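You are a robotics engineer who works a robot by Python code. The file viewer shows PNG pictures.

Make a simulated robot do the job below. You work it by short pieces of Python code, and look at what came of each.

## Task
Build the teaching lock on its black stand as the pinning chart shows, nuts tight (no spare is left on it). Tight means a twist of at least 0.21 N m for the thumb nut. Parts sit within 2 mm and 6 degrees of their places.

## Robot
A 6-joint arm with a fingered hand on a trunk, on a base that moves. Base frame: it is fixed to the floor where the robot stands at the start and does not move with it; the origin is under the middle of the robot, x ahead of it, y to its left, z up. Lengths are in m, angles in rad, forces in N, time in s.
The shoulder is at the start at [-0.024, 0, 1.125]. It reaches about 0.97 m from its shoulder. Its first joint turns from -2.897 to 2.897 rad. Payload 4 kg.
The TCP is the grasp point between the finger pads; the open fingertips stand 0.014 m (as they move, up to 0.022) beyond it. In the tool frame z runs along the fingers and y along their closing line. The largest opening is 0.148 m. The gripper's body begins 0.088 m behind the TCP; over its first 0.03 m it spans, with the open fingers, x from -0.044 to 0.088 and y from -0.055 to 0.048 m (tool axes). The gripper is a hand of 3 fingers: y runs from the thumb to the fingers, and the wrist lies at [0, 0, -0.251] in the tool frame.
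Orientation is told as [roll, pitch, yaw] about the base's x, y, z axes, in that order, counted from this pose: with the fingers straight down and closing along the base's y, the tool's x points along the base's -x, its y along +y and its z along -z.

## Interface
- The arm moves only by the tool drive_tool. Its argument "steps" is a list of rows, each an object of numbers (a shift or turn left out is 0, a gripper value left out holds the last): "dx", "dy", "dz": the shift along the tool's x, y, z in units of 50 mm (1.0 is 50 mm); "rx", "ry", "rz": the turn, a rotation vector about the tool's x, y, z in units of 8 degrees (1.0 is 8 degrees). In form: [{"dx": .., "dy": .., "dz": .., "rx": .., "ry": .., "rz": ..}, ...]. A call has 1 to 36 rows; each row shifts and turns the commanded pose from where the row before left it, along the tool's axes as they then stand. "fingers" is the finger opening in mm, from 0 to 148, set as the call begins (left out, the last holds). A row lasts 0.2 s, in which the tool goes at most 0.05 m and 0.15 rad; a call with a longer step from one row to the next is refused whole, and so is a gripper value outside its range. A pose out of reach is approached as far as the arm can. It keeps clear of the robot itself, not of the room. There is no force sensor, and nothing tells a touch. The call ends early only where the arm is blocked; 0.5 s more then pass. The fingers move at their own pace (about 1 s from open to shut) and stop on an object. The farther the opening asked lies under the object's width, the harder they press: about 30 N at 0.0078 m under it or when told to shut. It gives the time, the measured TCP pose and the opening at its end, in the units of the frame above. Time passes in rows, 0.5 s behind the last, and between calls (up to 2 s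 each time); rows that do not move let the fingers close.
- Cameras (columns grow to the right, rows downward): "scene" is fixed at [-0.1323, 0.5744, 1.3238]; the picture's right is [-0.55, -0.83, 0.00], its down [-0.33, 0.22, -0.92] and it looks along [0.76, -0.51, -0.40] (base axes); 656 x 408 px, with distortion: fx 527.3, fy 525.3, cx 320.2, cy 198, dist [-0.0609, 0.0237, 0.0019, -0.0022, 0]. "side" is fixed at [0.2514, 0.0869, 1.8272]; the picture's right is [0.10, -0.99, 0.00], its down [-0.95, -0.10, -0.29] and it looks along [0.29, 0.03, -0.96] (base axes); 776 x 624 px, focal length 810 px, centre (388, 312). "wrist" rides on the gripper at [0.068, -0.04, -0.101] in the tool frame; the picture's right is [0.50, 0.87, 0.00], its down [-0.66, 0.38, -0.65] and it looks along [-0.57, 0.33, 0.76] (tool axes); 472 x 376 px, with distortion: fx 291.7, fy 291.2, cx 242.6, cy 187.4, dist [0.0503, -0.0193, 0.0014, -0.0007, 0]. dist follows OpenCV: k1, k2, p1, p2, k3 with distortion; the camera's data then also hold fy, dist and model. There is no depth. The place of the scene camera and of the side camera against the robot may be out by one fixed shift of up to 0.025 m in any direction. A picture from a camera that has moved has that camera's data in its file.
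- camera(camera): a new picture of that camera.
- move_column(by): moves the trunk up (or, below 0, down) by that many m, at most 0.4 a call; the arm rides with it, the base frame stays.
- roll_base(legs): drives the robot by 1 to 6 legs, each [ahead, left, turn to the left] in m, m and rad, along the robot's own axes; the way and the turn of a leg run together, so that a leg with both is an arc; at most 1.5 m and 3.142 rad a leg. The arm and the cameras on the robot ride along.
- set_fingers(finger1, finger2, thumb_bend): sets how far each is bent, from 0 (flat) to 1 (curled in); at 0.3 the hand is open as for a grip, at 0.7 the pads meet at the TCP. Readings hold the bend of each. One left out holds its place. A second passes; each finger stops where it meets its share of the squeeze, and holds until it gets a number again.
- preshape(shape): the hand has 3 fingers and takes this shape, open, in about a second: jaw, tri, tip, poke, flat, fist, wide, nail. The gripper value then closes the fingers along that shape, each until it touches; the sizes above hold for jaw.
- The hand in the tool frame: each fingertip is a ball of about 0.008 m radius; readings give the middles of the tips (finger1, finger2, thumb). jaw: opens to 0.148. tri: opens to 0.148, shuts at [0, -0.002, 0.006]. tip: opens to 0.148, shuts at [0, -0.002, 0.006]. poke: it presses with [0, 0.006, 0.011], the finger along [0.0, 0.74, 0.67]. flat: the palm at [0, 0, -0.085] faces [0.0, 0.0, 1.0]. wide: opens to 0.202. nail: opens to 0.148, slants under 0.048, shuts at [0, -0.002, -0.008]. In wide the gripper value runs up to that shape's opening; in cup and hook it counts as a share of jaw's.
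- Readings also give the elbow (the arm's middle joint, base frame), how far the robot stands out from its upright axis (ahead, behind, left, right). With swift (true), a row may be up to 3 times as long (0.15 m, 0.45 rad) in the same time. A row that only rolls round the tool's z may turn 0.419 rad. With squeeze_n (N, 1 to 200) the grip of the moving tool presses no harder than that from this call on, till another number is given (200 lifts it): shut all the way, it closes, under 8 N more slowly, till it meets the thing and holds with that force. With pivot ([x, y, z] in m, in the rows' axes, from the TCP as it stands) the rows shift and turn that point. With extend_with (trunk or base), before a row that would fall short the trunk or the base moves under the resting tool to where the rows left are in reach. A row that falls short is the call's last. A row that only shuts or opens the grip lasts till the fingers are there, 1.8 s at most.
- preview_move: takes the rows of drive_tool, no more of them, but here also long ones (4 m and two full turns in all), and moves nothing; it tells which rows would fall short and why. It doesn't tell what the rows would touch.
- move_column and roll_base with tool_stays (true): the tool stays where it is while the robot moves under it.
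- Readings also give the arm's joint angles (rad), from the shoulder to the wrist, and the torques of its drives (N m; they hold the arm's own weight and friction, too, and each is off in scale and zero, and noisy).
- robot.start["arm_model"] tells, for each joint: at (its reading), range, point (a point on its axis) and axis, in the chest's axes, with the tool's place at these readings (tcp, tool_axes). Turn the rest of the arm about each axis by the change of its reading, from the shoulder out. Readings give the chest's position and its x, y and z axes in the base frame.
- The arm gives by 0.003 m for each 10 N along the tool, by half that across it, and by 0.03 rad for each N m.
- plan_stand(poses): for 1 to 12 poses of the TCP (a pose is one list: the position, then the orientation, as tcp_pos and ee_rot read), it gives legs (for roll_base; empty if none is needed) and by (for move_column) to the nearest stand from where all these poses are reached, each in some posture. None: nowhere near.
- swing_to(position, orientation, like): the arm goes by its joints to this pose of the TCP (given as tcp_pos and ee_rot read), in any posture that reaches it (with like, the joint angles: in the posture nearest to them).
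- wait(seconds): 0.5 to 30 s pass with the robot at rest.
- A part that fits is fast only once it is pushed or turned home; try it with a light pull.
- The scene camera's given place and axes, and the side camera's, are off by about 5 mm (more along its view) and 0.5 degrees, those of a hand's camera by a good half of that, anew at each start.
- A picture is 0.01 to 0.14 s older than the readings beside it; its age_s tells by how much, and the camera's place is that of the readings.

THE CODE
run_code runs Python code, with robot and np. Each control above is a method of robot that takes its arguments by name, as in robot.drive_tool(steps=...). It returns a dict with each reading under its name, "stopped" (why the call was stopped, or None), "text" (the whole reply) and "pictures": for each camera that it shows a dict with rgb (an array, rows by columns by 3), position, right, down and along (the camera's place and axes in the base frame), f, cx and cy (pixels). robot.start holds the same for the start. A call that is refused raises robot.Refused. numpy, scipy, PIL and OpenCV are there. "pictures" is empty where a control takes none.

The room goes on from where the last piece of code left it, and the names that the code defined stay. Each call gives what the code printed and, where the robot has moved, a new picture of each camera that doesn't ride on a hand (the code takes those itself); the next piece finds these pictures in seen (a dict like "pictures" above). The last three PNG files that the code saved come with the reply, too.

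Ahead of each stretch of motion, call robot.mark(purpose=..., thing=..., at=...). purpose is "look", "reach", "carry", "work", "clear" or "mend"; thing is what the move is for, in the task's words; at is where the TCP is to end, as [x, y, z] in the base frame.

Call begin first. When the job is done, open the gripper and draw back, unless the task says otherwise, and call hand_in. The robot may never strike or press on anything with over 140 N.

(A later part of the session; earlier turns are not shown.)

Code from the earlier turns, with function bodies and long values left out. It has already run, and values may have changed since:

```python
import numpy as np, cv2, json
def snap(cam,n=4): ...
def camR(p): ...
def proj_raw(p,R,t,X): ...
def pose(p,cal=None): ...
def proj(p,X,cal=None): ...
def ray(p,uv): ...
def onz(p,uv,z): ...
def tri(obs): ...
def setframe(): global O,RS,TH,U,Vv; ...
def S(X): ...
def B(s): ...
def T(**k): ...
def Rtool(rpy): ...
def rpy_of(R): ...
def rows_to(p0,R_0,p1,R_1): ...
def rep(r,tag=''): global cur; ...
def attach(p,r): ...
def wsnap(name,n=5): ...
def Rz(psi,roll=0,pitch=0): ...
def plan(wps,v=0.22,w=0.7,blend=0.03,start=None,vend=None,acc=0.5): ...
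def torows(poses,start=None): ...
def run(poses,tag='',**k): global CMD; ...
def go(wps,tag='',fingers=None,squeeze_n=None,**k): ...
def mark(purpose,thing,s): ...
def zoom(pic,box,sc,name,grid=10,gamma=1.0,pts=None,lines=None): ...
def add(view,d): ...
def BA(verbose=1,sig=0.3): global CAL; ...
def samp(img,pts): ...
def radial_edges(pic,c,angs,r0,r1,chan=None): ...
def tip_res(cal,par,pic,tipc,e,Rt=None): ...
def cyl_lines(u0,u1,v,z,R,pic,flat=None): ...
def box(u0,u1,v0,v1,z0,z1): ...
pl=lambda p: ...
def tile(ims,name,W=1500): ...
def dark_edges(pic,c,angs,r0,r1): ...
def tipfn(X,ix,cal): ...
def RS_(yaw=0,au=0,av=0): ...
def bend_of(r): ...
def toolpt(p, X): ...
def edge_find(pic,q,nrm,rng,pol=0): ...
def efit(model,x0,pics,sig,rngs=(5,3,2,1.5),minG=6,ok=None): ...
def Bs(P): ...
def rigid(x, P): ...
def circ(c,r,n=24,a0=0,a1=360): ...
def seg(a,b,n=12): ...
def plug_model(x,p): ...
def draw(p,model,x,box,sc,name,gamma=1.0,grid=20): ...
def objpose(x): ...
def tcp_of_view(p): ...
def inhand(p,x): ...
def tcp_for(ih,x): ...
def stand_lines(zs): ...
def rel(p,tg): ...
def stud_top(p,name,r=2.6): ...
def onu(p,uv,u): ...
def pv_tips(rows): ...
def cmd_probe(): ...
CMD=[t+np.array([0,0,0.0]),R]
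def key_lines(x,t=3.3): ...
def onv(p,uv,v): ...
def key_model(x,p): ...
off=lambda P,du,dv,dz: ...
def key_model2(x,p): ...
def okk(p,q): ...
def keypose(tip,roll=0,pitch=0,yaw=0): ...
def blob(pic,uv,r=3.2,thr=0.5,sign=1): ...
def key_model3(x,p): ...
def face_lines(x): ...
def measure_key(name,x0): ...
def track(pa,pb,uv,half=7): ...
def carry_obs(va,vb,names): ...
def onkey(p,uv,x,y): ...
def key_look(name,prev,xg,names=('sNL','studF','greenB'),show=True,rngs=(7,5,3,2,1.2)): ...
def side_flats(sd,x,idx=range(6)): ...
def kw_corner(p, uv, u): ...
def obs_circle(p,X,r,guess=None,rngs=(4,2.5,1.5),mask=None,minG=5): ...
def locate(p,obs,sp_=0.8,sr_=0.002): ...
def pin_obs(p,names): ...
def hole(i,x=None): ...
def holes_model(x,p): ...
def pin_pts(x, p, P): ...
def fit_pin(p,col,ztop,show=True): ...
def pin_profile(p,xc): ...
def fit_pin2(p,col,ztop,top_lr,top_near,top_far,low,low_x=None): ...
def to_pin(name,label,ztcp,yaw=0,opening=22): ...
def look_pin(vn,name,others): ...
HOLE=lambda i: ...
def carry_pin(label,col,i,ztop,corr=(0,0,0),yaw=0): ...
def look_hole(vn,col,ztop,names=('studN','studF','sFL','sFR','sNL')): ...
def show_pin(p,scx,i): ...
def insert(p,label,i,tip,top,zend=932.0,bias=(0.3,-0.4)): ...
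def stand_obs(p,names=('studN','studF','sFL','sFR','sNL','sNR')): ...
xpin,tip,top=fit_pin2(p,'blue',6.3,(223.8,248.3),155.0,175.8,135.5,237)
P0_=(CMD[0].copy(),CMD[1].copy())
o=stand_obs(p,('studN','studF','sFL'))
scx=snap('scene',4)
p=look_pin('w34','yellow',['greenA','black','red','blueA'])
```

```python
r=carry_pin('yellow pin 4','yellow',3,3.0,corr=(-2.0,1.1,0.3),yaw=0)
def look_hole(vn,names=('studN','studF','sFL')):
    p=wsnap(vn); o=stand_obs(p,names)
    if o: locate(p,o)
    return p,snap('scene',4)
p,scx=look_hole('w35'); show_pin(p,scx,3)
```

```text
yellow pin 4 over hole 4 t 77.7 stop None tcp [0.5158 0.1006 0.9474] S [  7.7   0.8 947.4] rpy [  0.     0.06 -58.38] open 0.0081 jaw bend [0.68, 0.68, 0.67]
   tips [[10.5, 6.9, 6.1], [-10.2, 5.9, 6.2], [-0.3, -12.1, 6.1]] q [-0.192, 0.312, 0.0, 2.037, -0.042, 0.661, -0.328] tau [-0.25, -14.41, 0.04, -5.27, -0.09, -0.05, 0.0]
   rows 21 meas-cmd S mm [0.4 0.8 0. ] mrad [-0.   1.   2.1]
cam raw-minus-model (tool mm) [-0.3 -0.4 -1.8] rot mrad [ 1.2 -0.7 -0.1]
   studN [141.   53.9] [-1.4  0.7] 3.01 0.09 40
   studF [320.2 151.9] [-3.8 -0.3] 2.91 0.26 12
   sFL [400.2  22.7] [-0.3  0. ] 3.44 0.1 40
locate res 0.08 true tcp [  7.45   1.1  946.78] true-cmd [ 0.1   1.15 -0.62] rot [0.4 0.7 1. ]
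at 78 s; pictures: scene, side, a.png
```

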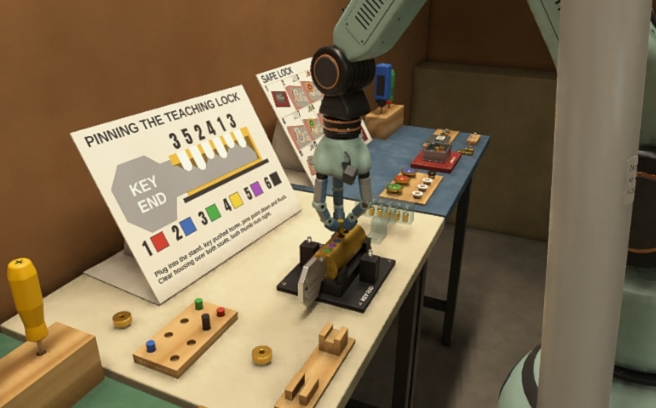

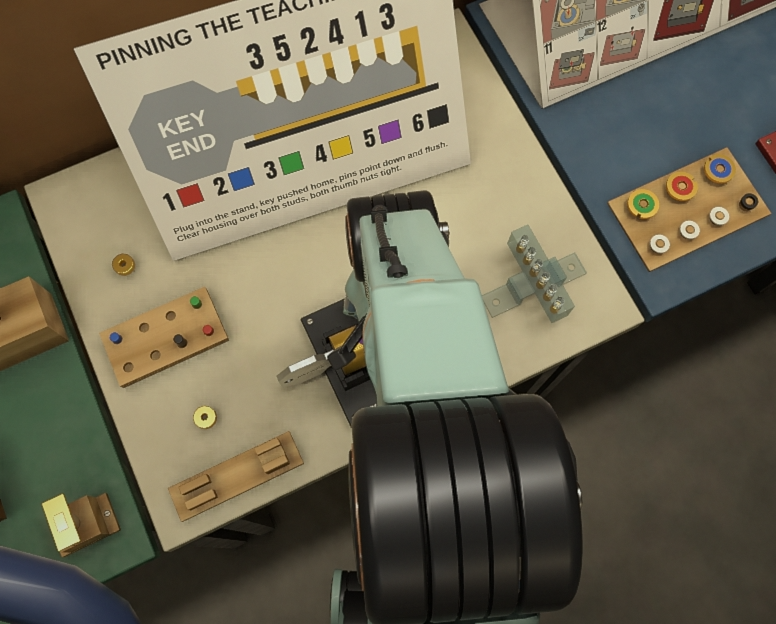

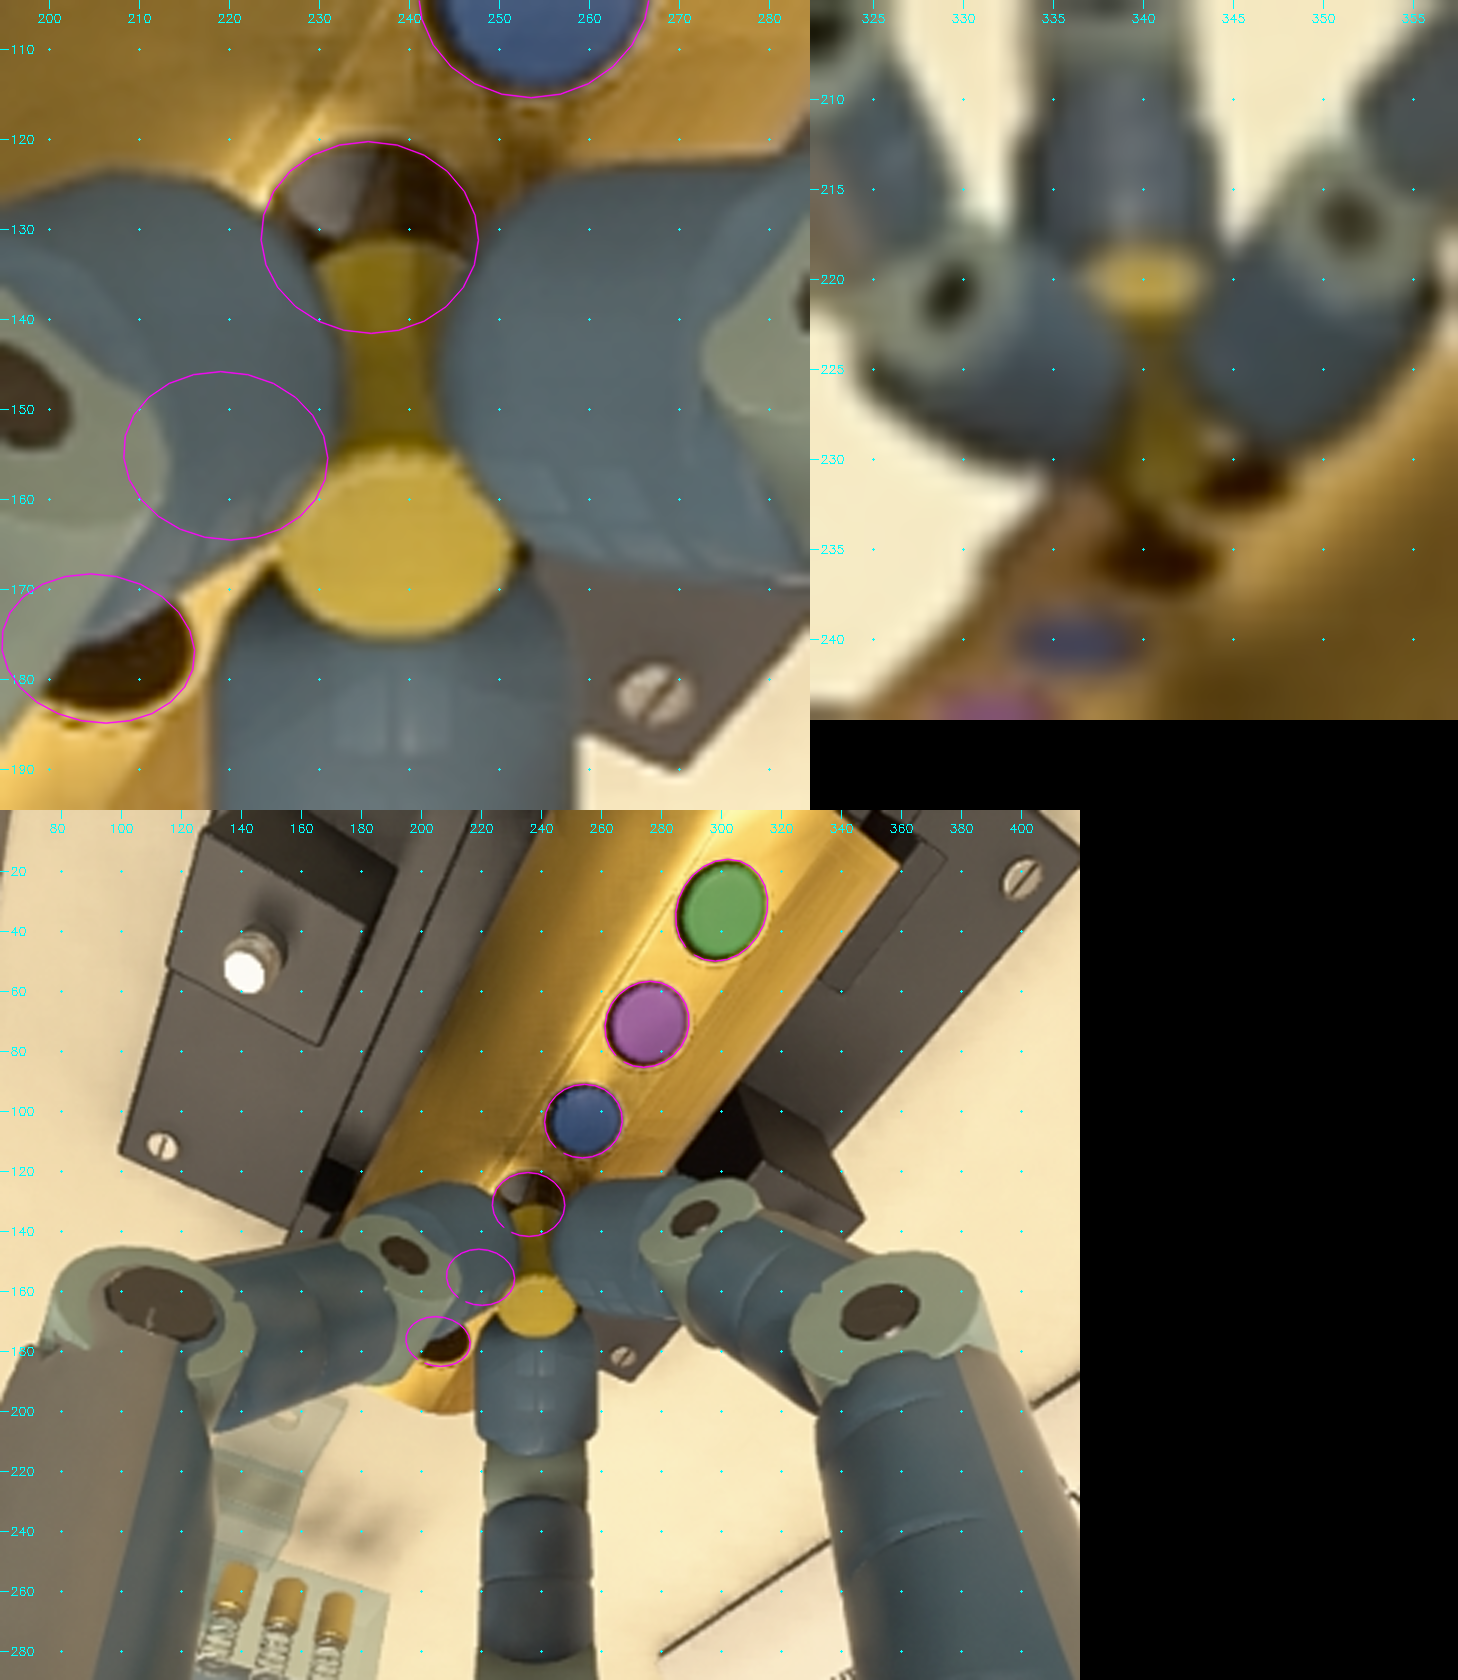

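```python
xpin,tip,top=fit_pin2(p,'yellow',3.0,(225.5,251.3),154.5,175.2,131.0,238)
print(HOLE(3), proj(scx,np.array([B(tip),B(top),B(HOLE(3))])))
r=insert(p,'yellow pin 4',3,tip,top,zend=931.8,bias=(0.1,0.0))
p,scx=look_hole('w36'); show_pin(p,scx,3)
```

```text
pin [ 0.15  0.24  2.85 -0.3  -2.61] res [-0.4  0.3 -0.9  0.7 -0.5 -0.1 -0.3  0.6 -0.1 -0.  -0.3] tip [  8.39   1.49 919.45] top [  7.29   1.35 943.92]
[  8.25    -0.0505 913.9   ] [[339.9264 232.7953]
 [339.9829 220.0681]
 [340.6785 235.9148]]
offset [-0.14 -1.54] corr [ 0.29 -1.49]
yellow pin 4 into hole t 79.1 stop None tcp [0.5147 0.098  0.9329] S [  9.4  -1.5 932.9] rpy [  0.11  -0.06 -58.38] open 0.008 jaw bend [0.68, 0.68, 0.67]
   tips [[9.4, 4.7, 6.0], [-10.3, 4.9, 6.1], [-0.3, -12.1, 6.1]] q [-0.188, 0.34, 0.0, 2.051, -0.044, 0.62, -0.328] tau [-0.4, -14.04, -0.04, -4.3, -0.06, 0.1, 0.03]
   rows 6 meas-cmd S mm [1.7 0.  1.5] mrad [ 2.  -1.   2.1]
cam raw-minus-model (tool mm) [ 1.  -0.3  0.2] rot mrad [ 2.2 -0.7 -1.6]
   studN [137.   65.7] [-3.3  2.7] 3.01 0.1 40
   studF [332.6 166.7] [-2.   0.7] 4.64 0.38 22
   sFL [414.6  29.3] [-1.6  1.7] 3.48 0.18 40
locate res 0.09 true tcp [  8.2   -0.84 931.64] true-cmd [0.56 0.7  0.22] rot [ 2.2 -1.2  1.5]
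at 79 s; pictures: scene, side, a.png
```

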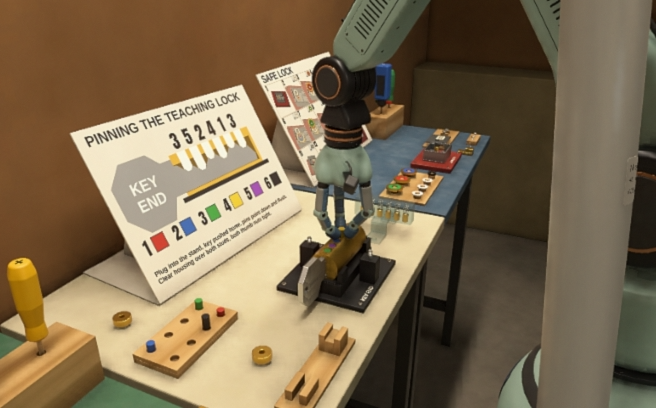

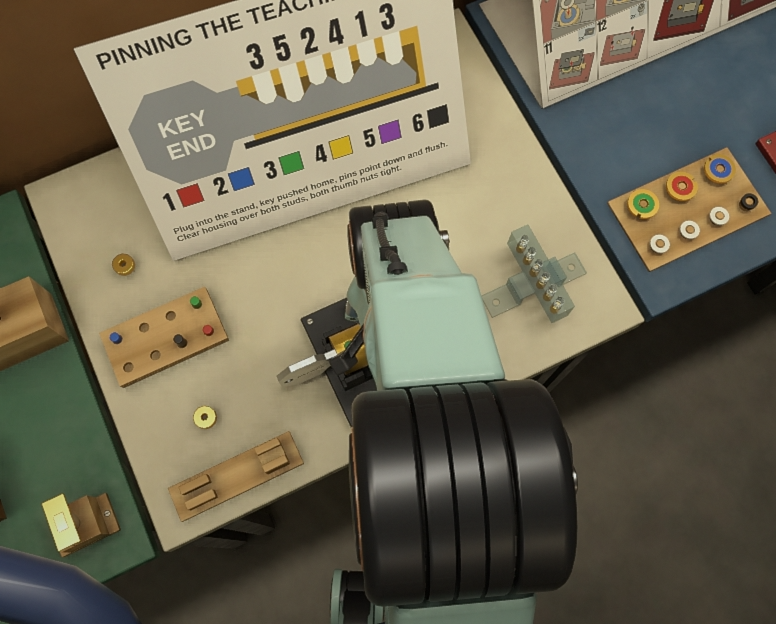

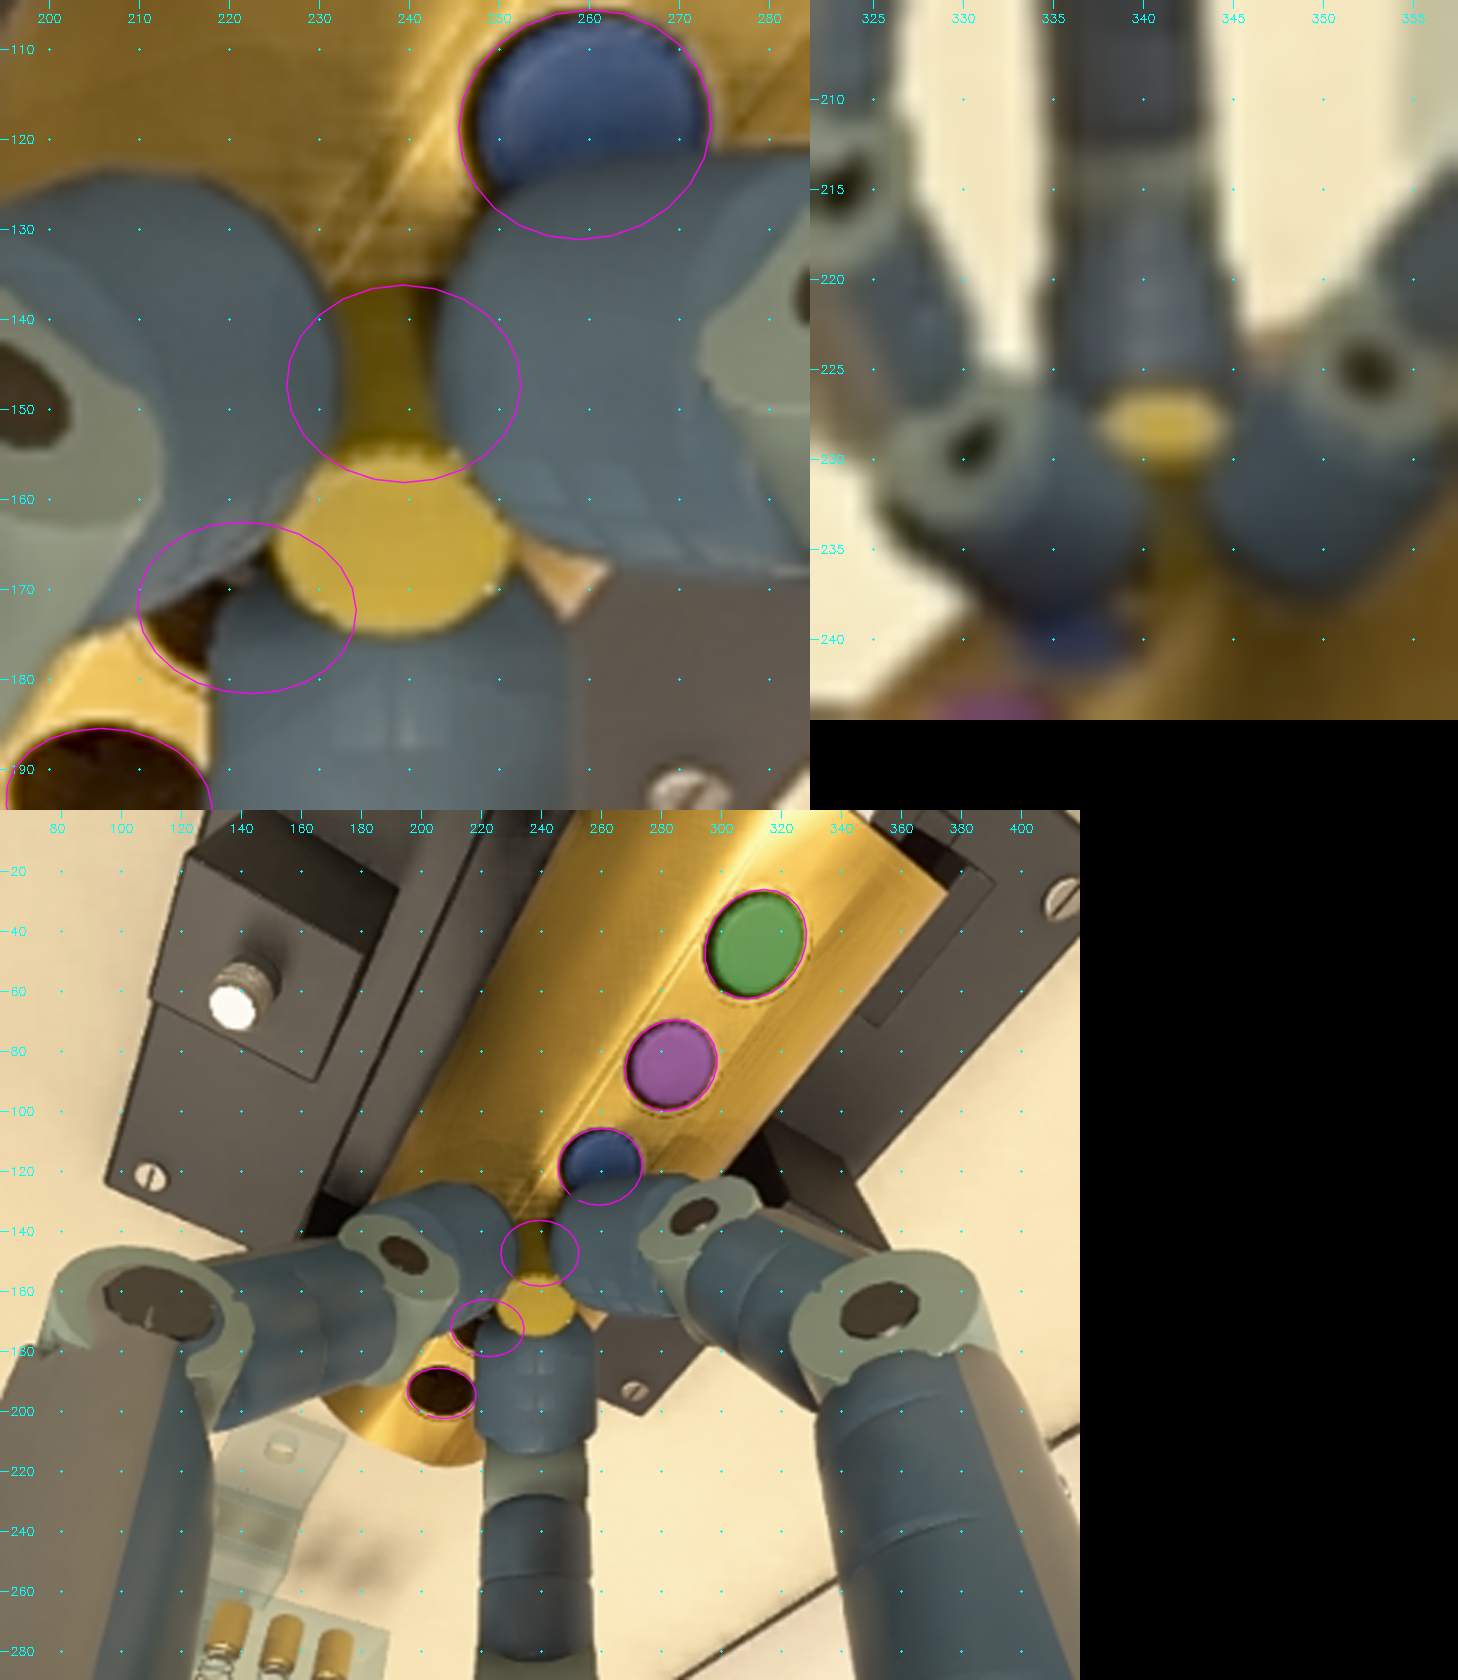

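```python
r=to_pin('red','red pin 1',870.6,yaw=-12)
p=look_pin('w37','red',['greenA','black'])
```

```text
to red t 83.2 stop None tcp [0.5037 0.3283 0.8709] S [-192.8  109.4  870.9] rpy [  0.23   0.   -70.24] open 0.0223 jaw bend [0.64, 0.64, 0.64]
   tips [[17.0, 9.4, 5.8], [-16.8, 9.9, 5.4], [0.1, -19.7, 6.6]] q [-0.641, 0.634, 0.0, 1.759, -0.133, 0.642, 0.398] tau [-2.4, -19.84, -0.13, -4.73, -0.04, -0.11, 0.05]
   rows 15 meas-cmd S mm [0.6 0.3 0.3] mrad [ 3.9 -0.8  4.5]
cam raw-minus-model (tool mm) [ 0.1 -1.4 -1. ] rot mrad [1.6 0.  2.7]
   red [ 2.2 -1. ] 5.59 0.24 40
   greenA [ 1.3 -1.2] 5.57 0.16 26
   black [ 1.8 -2.8] 5.99 0.19 39
locate res 0.78 true tcp [-191.81  109.03  870.96] true-cmd [ 1.5  -0.09  0.36] rot [3.4 0.3 4.3]
pin in tool [1.2826 0.3059 8.9607]
at 83 s; pictures: scene, side, a.png
```

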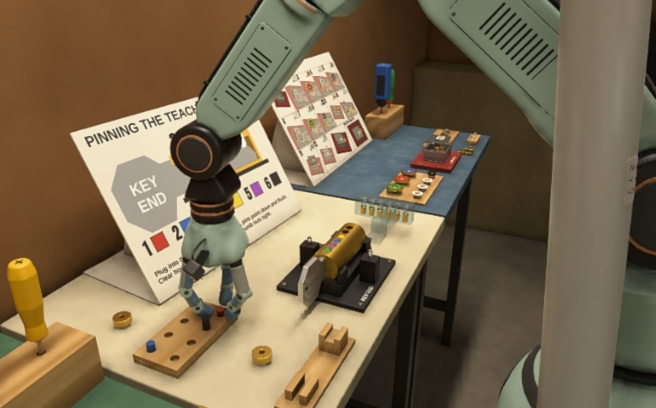

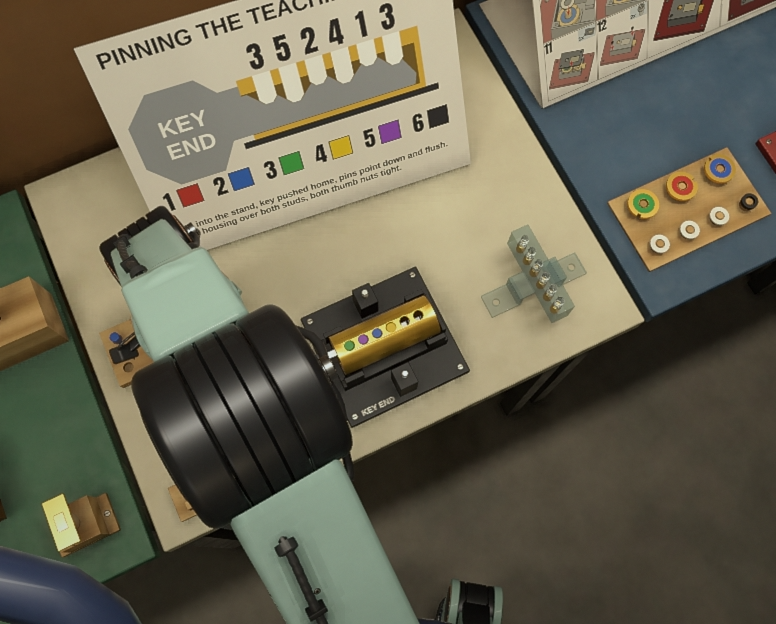

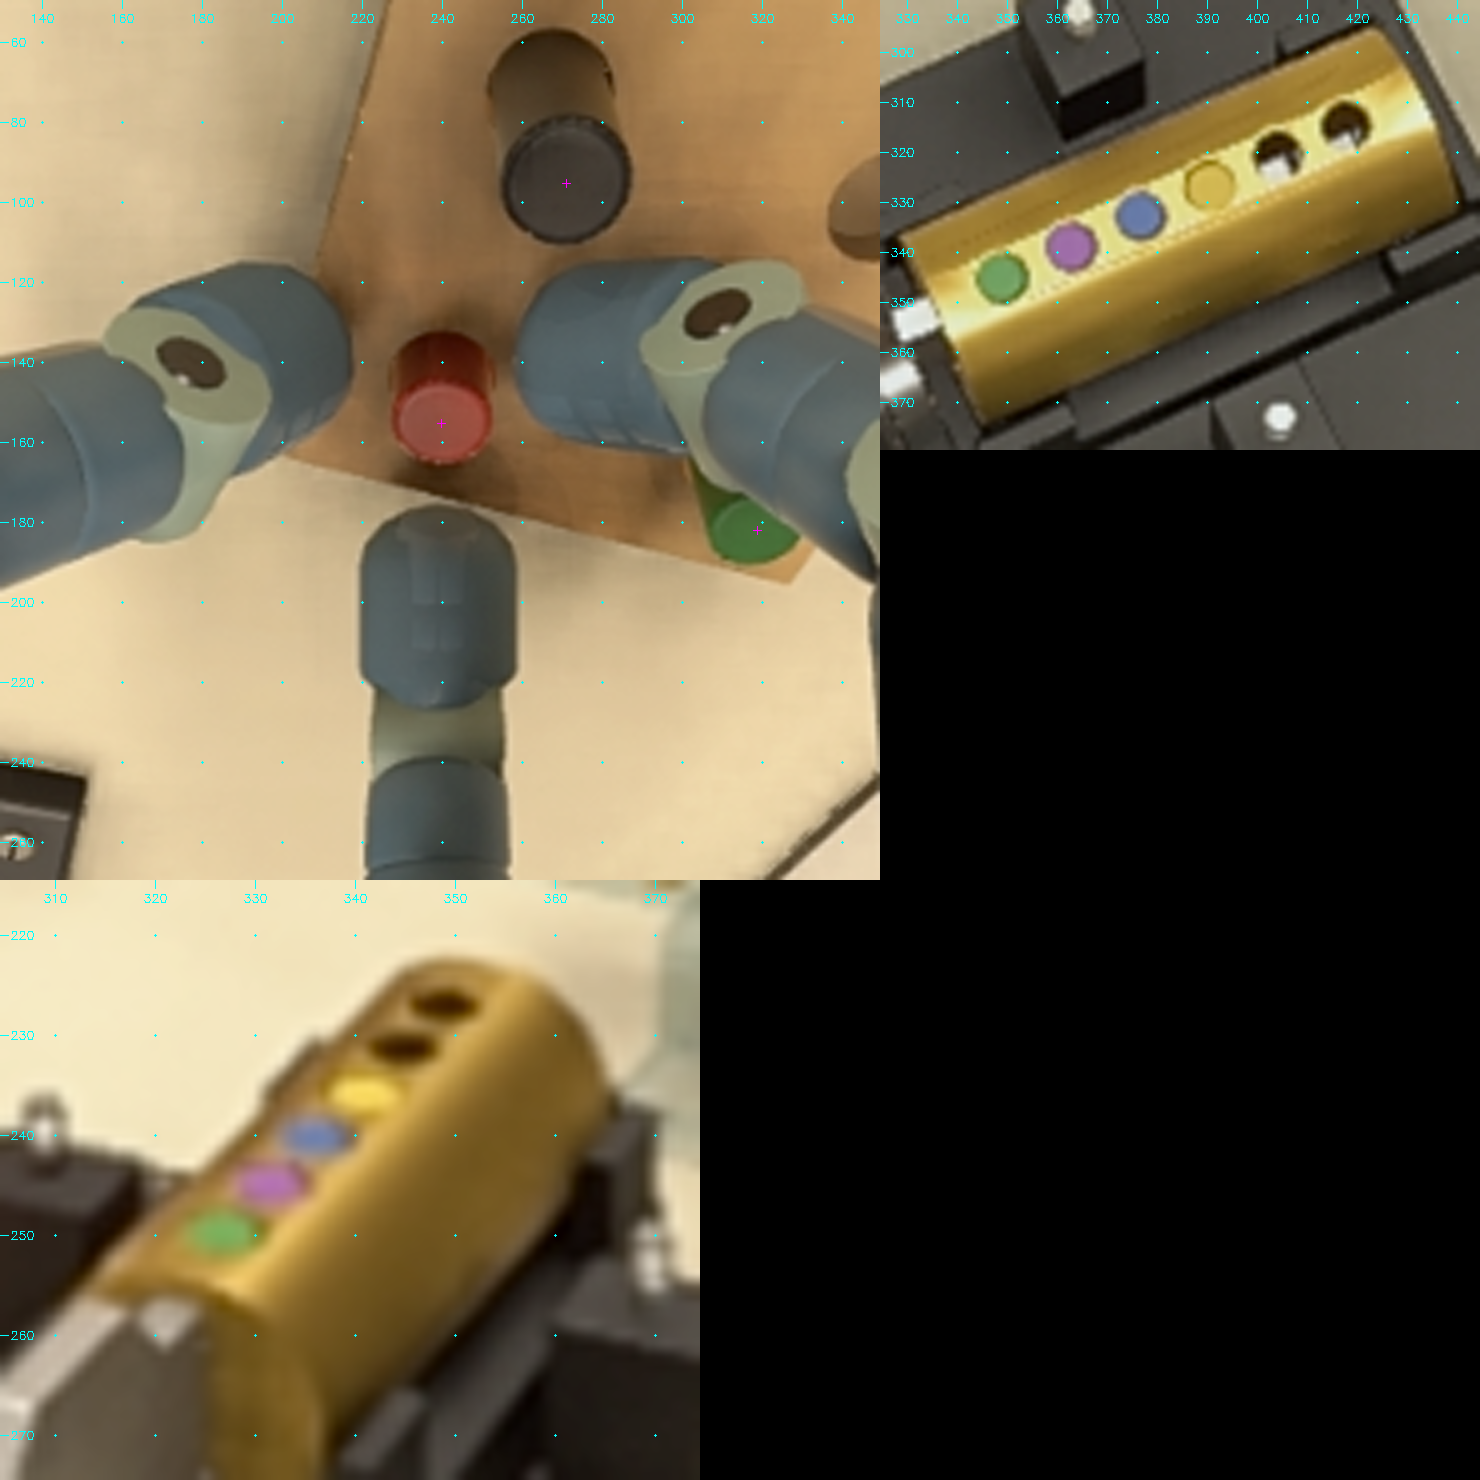

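```python
r=carry_pin('red pin 1','red',4,6.5,corr=(-1.2,0.5,-1.6),yaw=0)
p,scx=look_hole('w38',('studN','studF','sFL','sFR')); show_pin(p,scx,4)
```

```text
red pin 1 over hole 5 t 87.4 stop None tcp [0.5251 0.0845 0.9431] S [ 26.3   0.3 943.1] rpy [  0.    -0.11 -58.56] open 0.008 jaw bend [0.68, 0.68, 0.68]
   tips [[10.0, 6.4, 5.9], [-10.9, 6.0, 5.7], [0.5, -11.2, 6.0]] q [-0.154, 0.332, 0.0, 2.019, -0.035, 0.66, -0.37] tau [-0.83, -15.69, 0.26, -5.28, -0.07, 0.0, 0.04]
   rows 19 meas-cmd S mm [ 1.   0.6 -0.5] mrad [-0.  -2.  -0.9]
cam raw-minus-model (tool mm) [ 1.  -0.7 -0.2] rot mrad [ 1.9 -0.6  0.9]
   studN [152.8  19.6] [-1.3  3. ] 3.01 0.08 40
   studF [349.  134.6] [-0.   2.4] 3.42 0.42 40
   sFR [282.5 172.7] [1.5 2.3] 1.73 0.21 40
locate res 0.05 true tcp [ 25.1    0.34 942.77] true-cmd [-0.25  0.63 -0.83] rot [ 0.1 -1.8 -1.3]
at 87 s; pictures: scene, side, a.png
```

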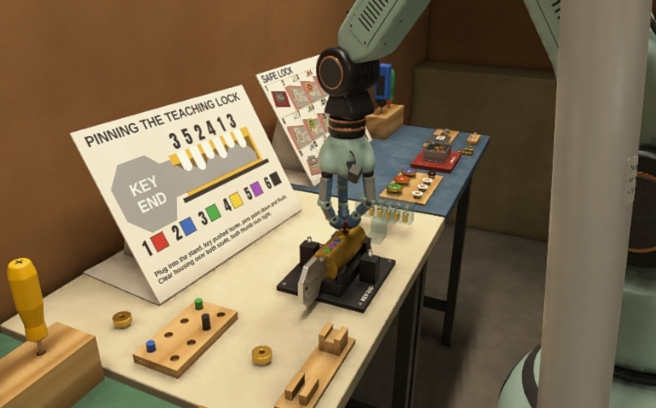

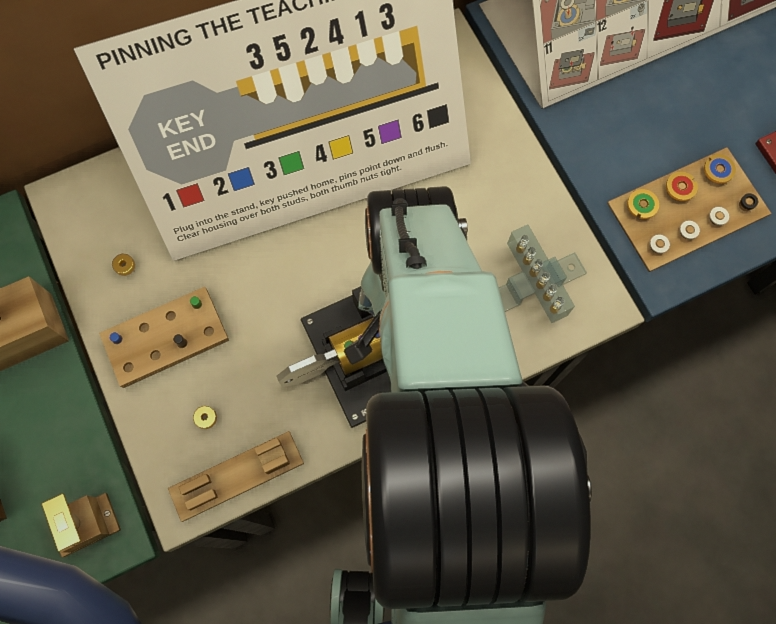

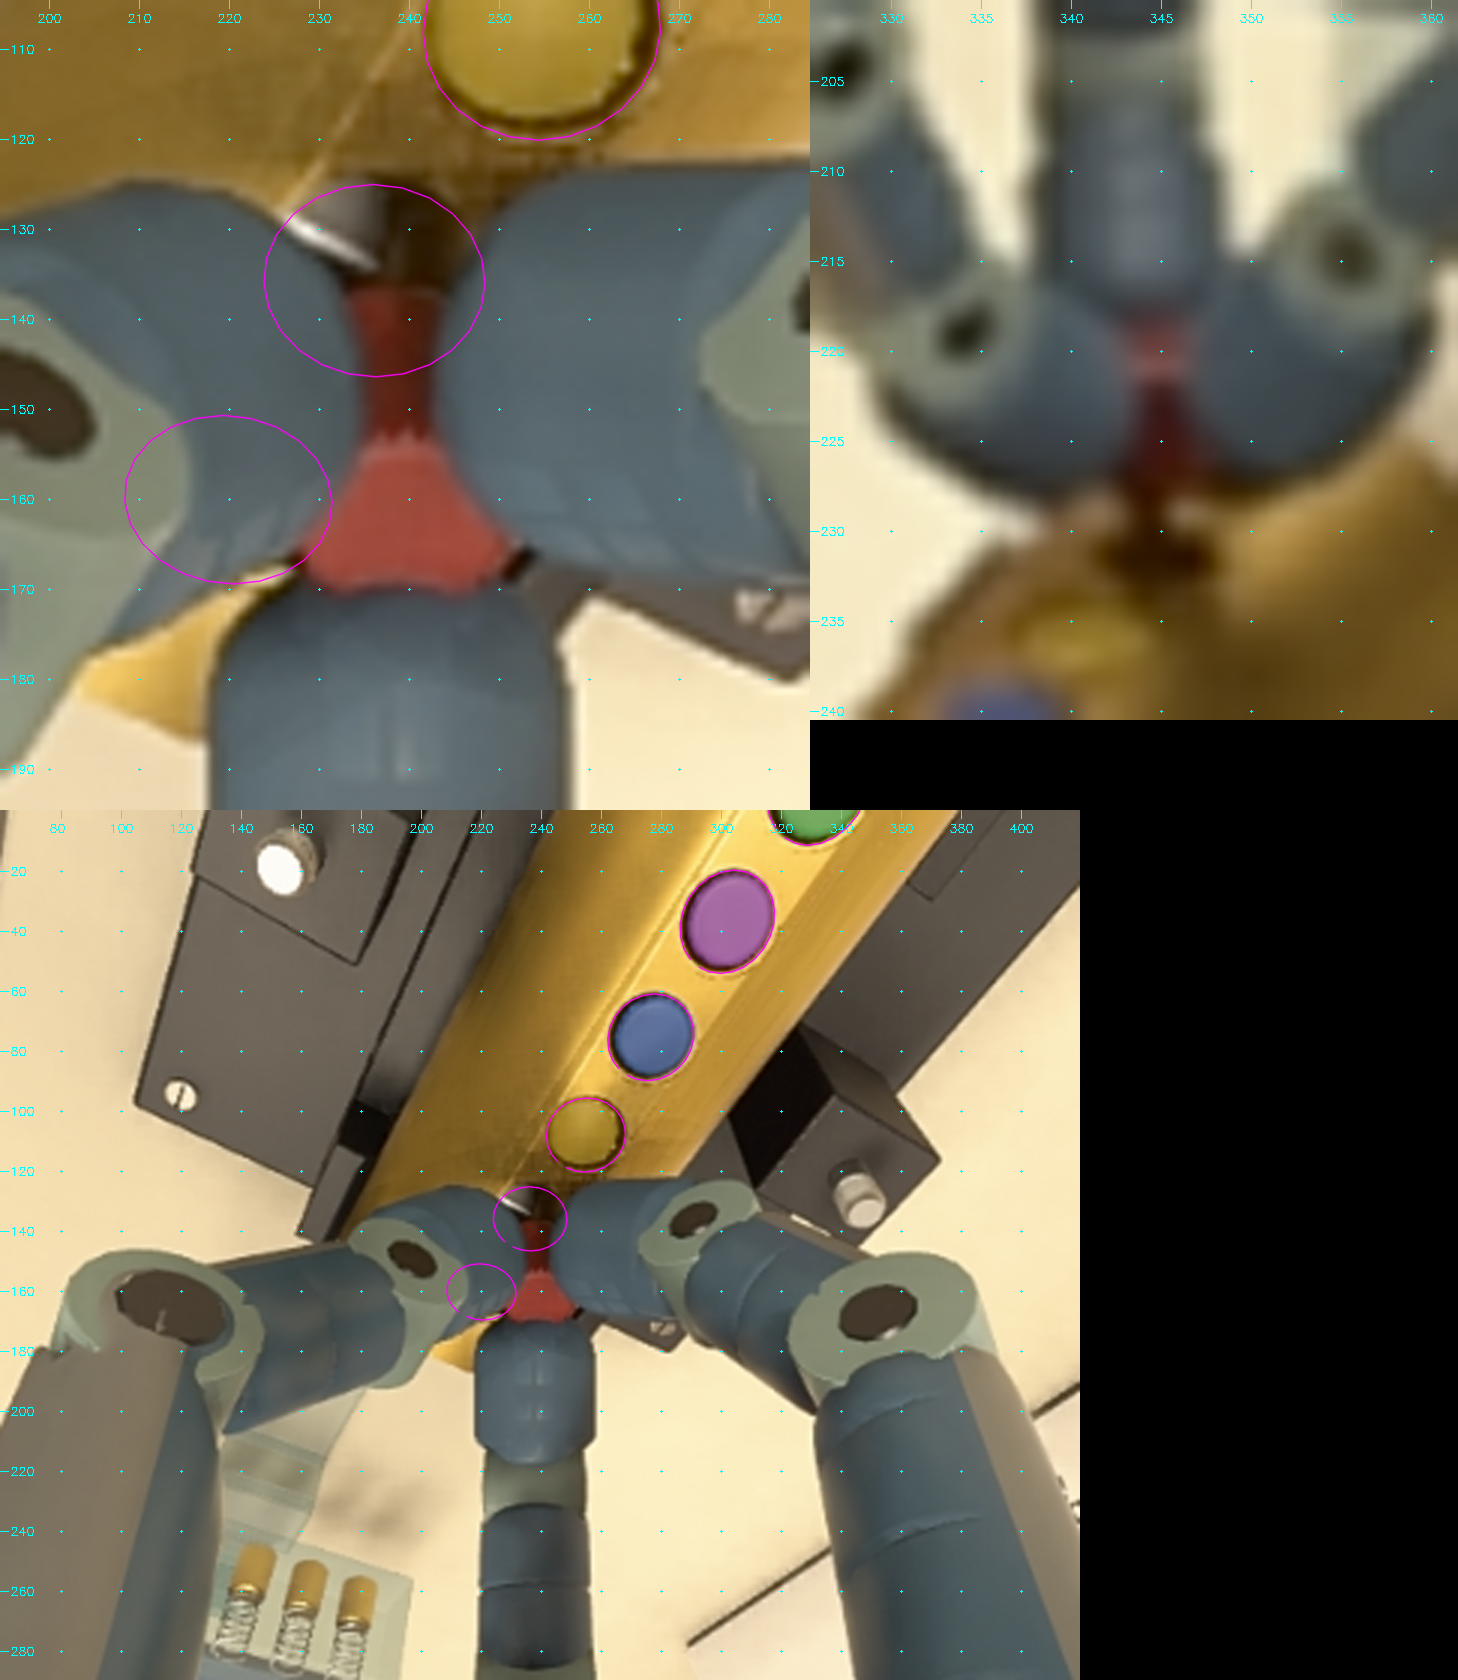

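```python
xpin,tip,top=fit_pin2(p,'red',6.0,(226.8,252.0),153.0,173.3,136.3,239)
print(HOLE(4), proj(scx,np.array([B(tip),B(top),B(HOLE(4))])))
r=insert(p,'red pin 1',4,tip,top,zend=931.0,bias=(-0.1,0.2))
p,scx=look_hole('w39'); show_pin(p,scx,4)
```

```text
pin [-0.04  0.84  4.68  1.59 -0.66] res [-0.8  0.5 -0.5  0.4 -0.7 -0.4 -0.2  1.4 -0.9  0.2 -0.1] tip [ 25.38   0.71 920.9 ] top [ 25.15   1.18 938.09]
[ 26.25    -0.2917 913.9   ] [[344.2185 227.992 ]
 [344.1038 218.9879]
 [344.8701 231.5193]]
offset [ 0.87 -1.  ] corr [ 0.84 -0.94]
red pin 1 into hole t 88.6 stop None tcp [0.5249 0.0846 0.9317] S [ 26.1   0.2 931.7] rpy [  0.    -0.11 -58.56] open 0.0082 jaw bend [0.68, 0.68, 0.68]
   tips [[9.5, 5.2, 6.3], [-10.9, 6.4, 5.4], [0.5, -11.2, 6.0]] q [-0.15, 0.354, 0.0, 2.025, -0.035, 0.632, -0.37] tau [-0.03, -14.64, -0.15, -4.38, -0.18, -0.19, 0.01]
   rows 5 meas-cmd S mm [-0.1  1.4  0.9] mrad [-0.  -2.  -0.9]
cam raw-minus-model (tool mm) [ 0.2 -2.  -1.4] rot mrad [2.  0.9 1.5]
   studN [148.   26.1] [0.1 2.4] 3.0 0.1 40
   studF [355.7 144.1] [0.7 0.2] 2.81 0.39 39
locate res 0.3 true tcp [ 25.81  -0.34 931.47] true-cmd [-0.39  0.89  0.64] rot [ 0.9 -2.  -5.8]
at 89 s; pictures: scene, side, a.png
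```

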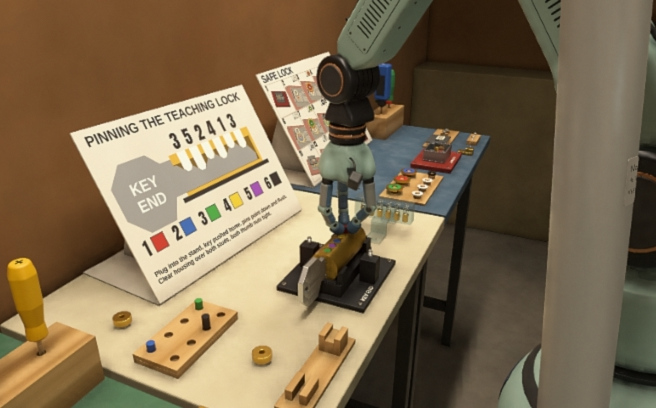

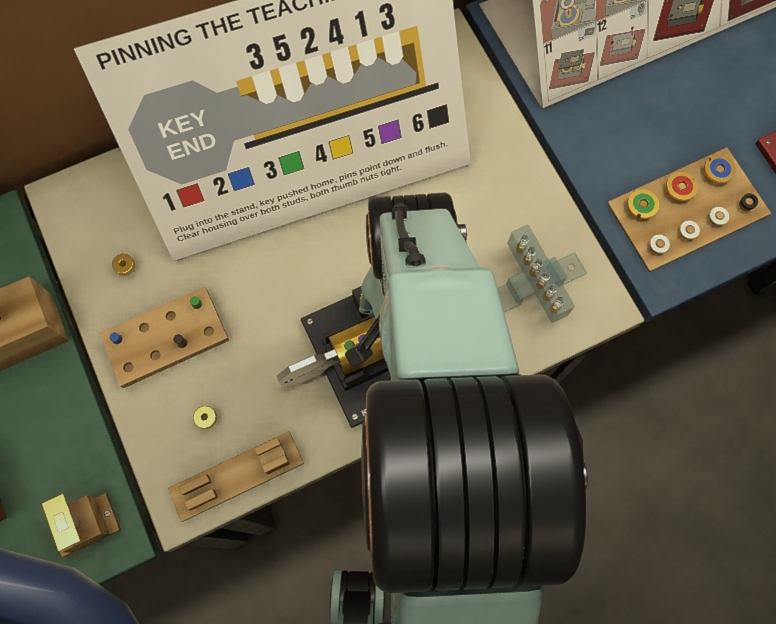

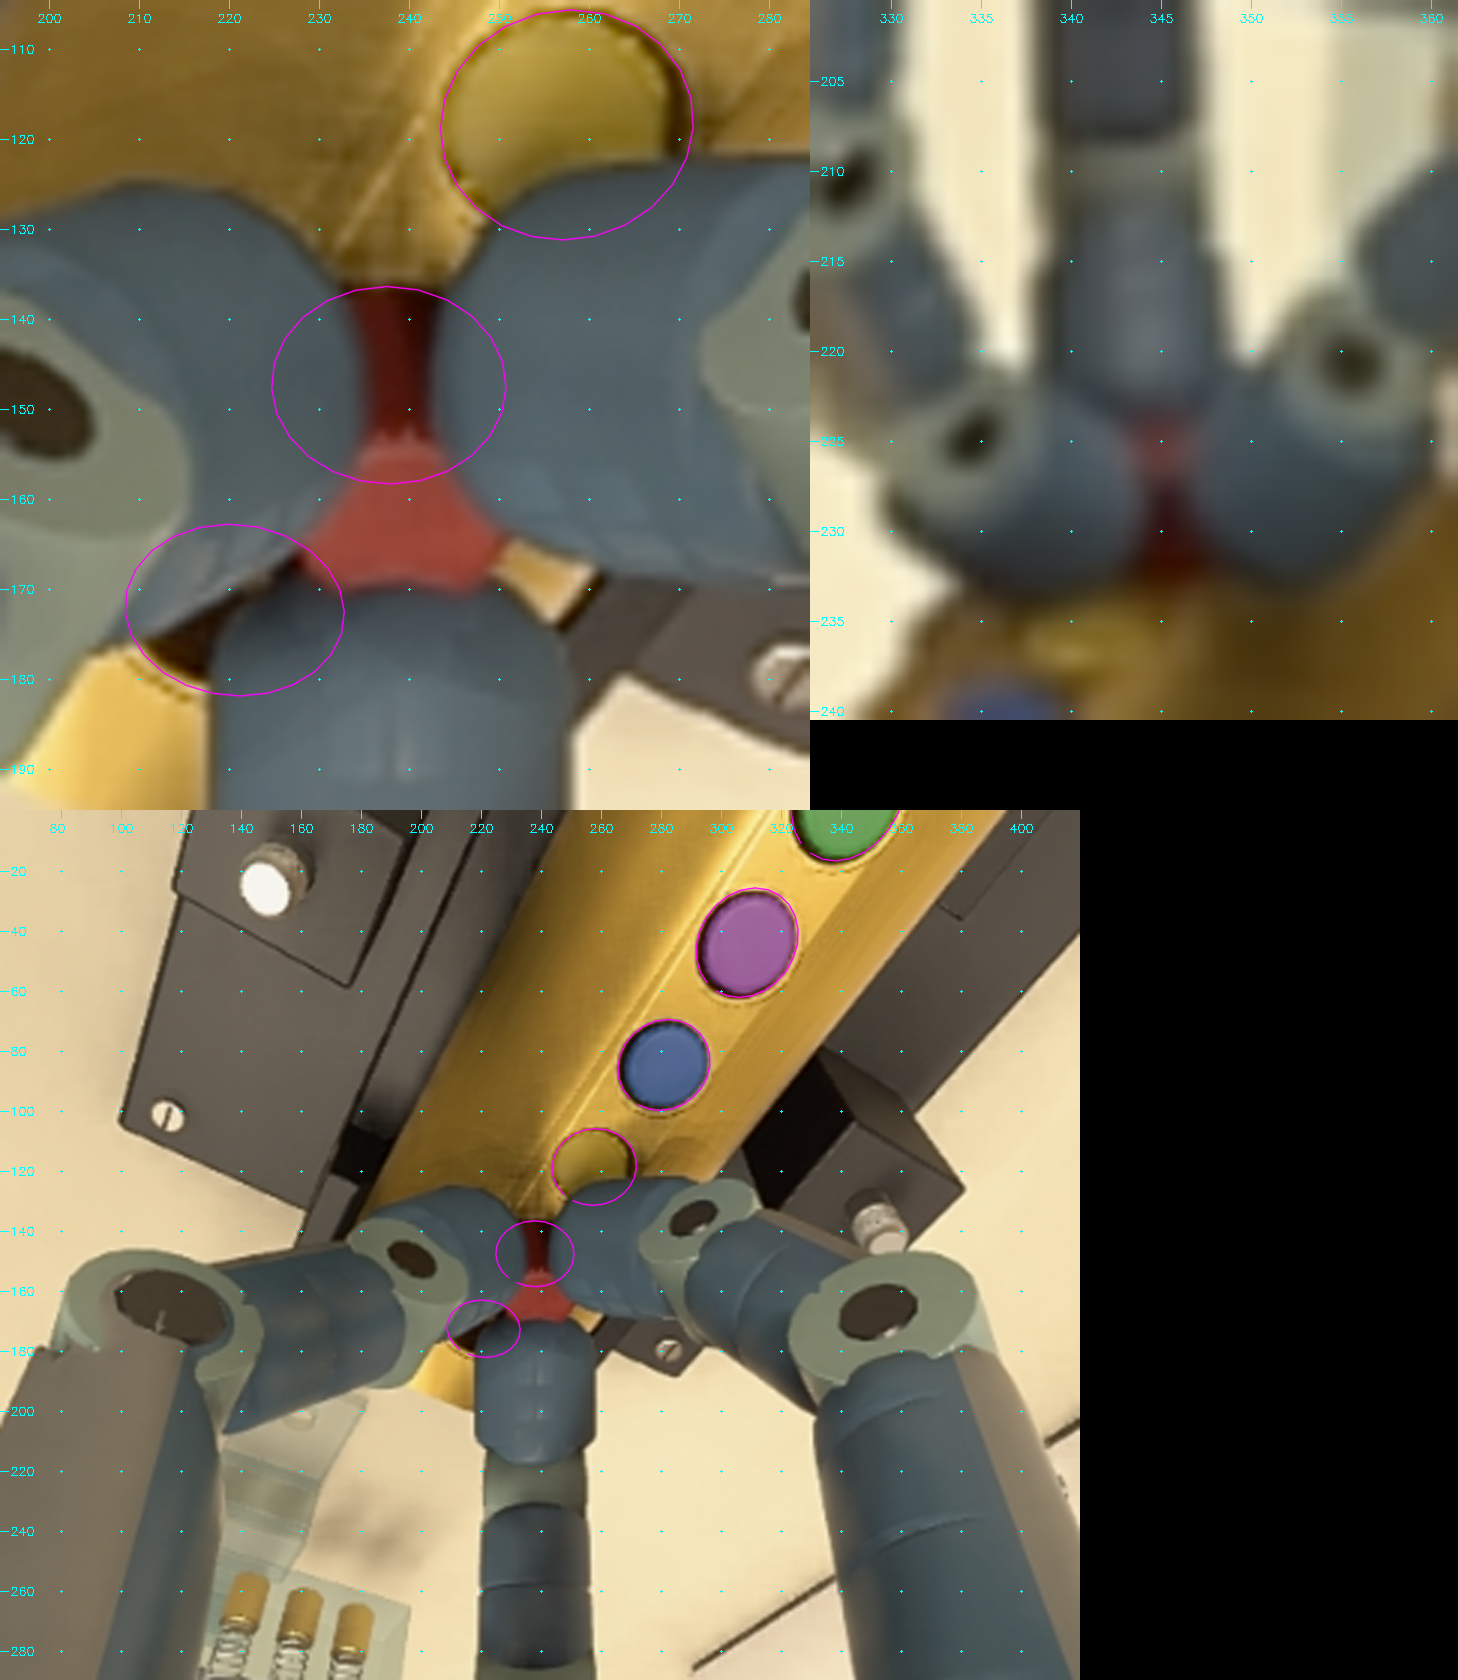

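```python
r=to_pin('greenA','green pin 3',871.0,yaw=0)
p=look_pin('w40','greenA',['black','blueA'])
```

```text
to greenA t 92.8 stop None tcp [0.5387 0.3494 0.8714] S [-192.5  150.3  871.4] rpy [ -0.06  -0.11 -58.56] open 0.0225 jaw bend [0.64, 0.64, 0.64]
   tips [[17.4, 9.8, 6.7], [-17.1, 9.4, 5.9], [0.4, -18.1, 5.2]] q [-0.635, 0.714, 0.0, 1.585, -0.12, 0.74, 0.171] tau [-1.52, -21.46, 0.05, -5.59, -0.05, -0.05, -0.05]
   rows 16 meas-cmd S mm [0.8 1.2 0.4] mrad [-1.  -2.  -0.9]
cam raw-minus-model (tool mm) [ 0.2 -1.2  0.5] rot mrad [ 0.5 -1.3 -0.2]
   greenA [2.  0.7] 5.7 0.22 39
   black [ 2.4 -0.3] 5.93 0.15 40
   blueA [0. 0.] 5.85 0.0 0
locate res 0.13 true tcp [-191.77  149.62  870.6 ] true-cmd [ 1.5   0.55 -0.4 ] rot [-1.2 -1.9 -0.8]
pin in tool [ 1.2036 -0.0471  4.0016]
at 93 s; pictures: scene, side, a.png
```

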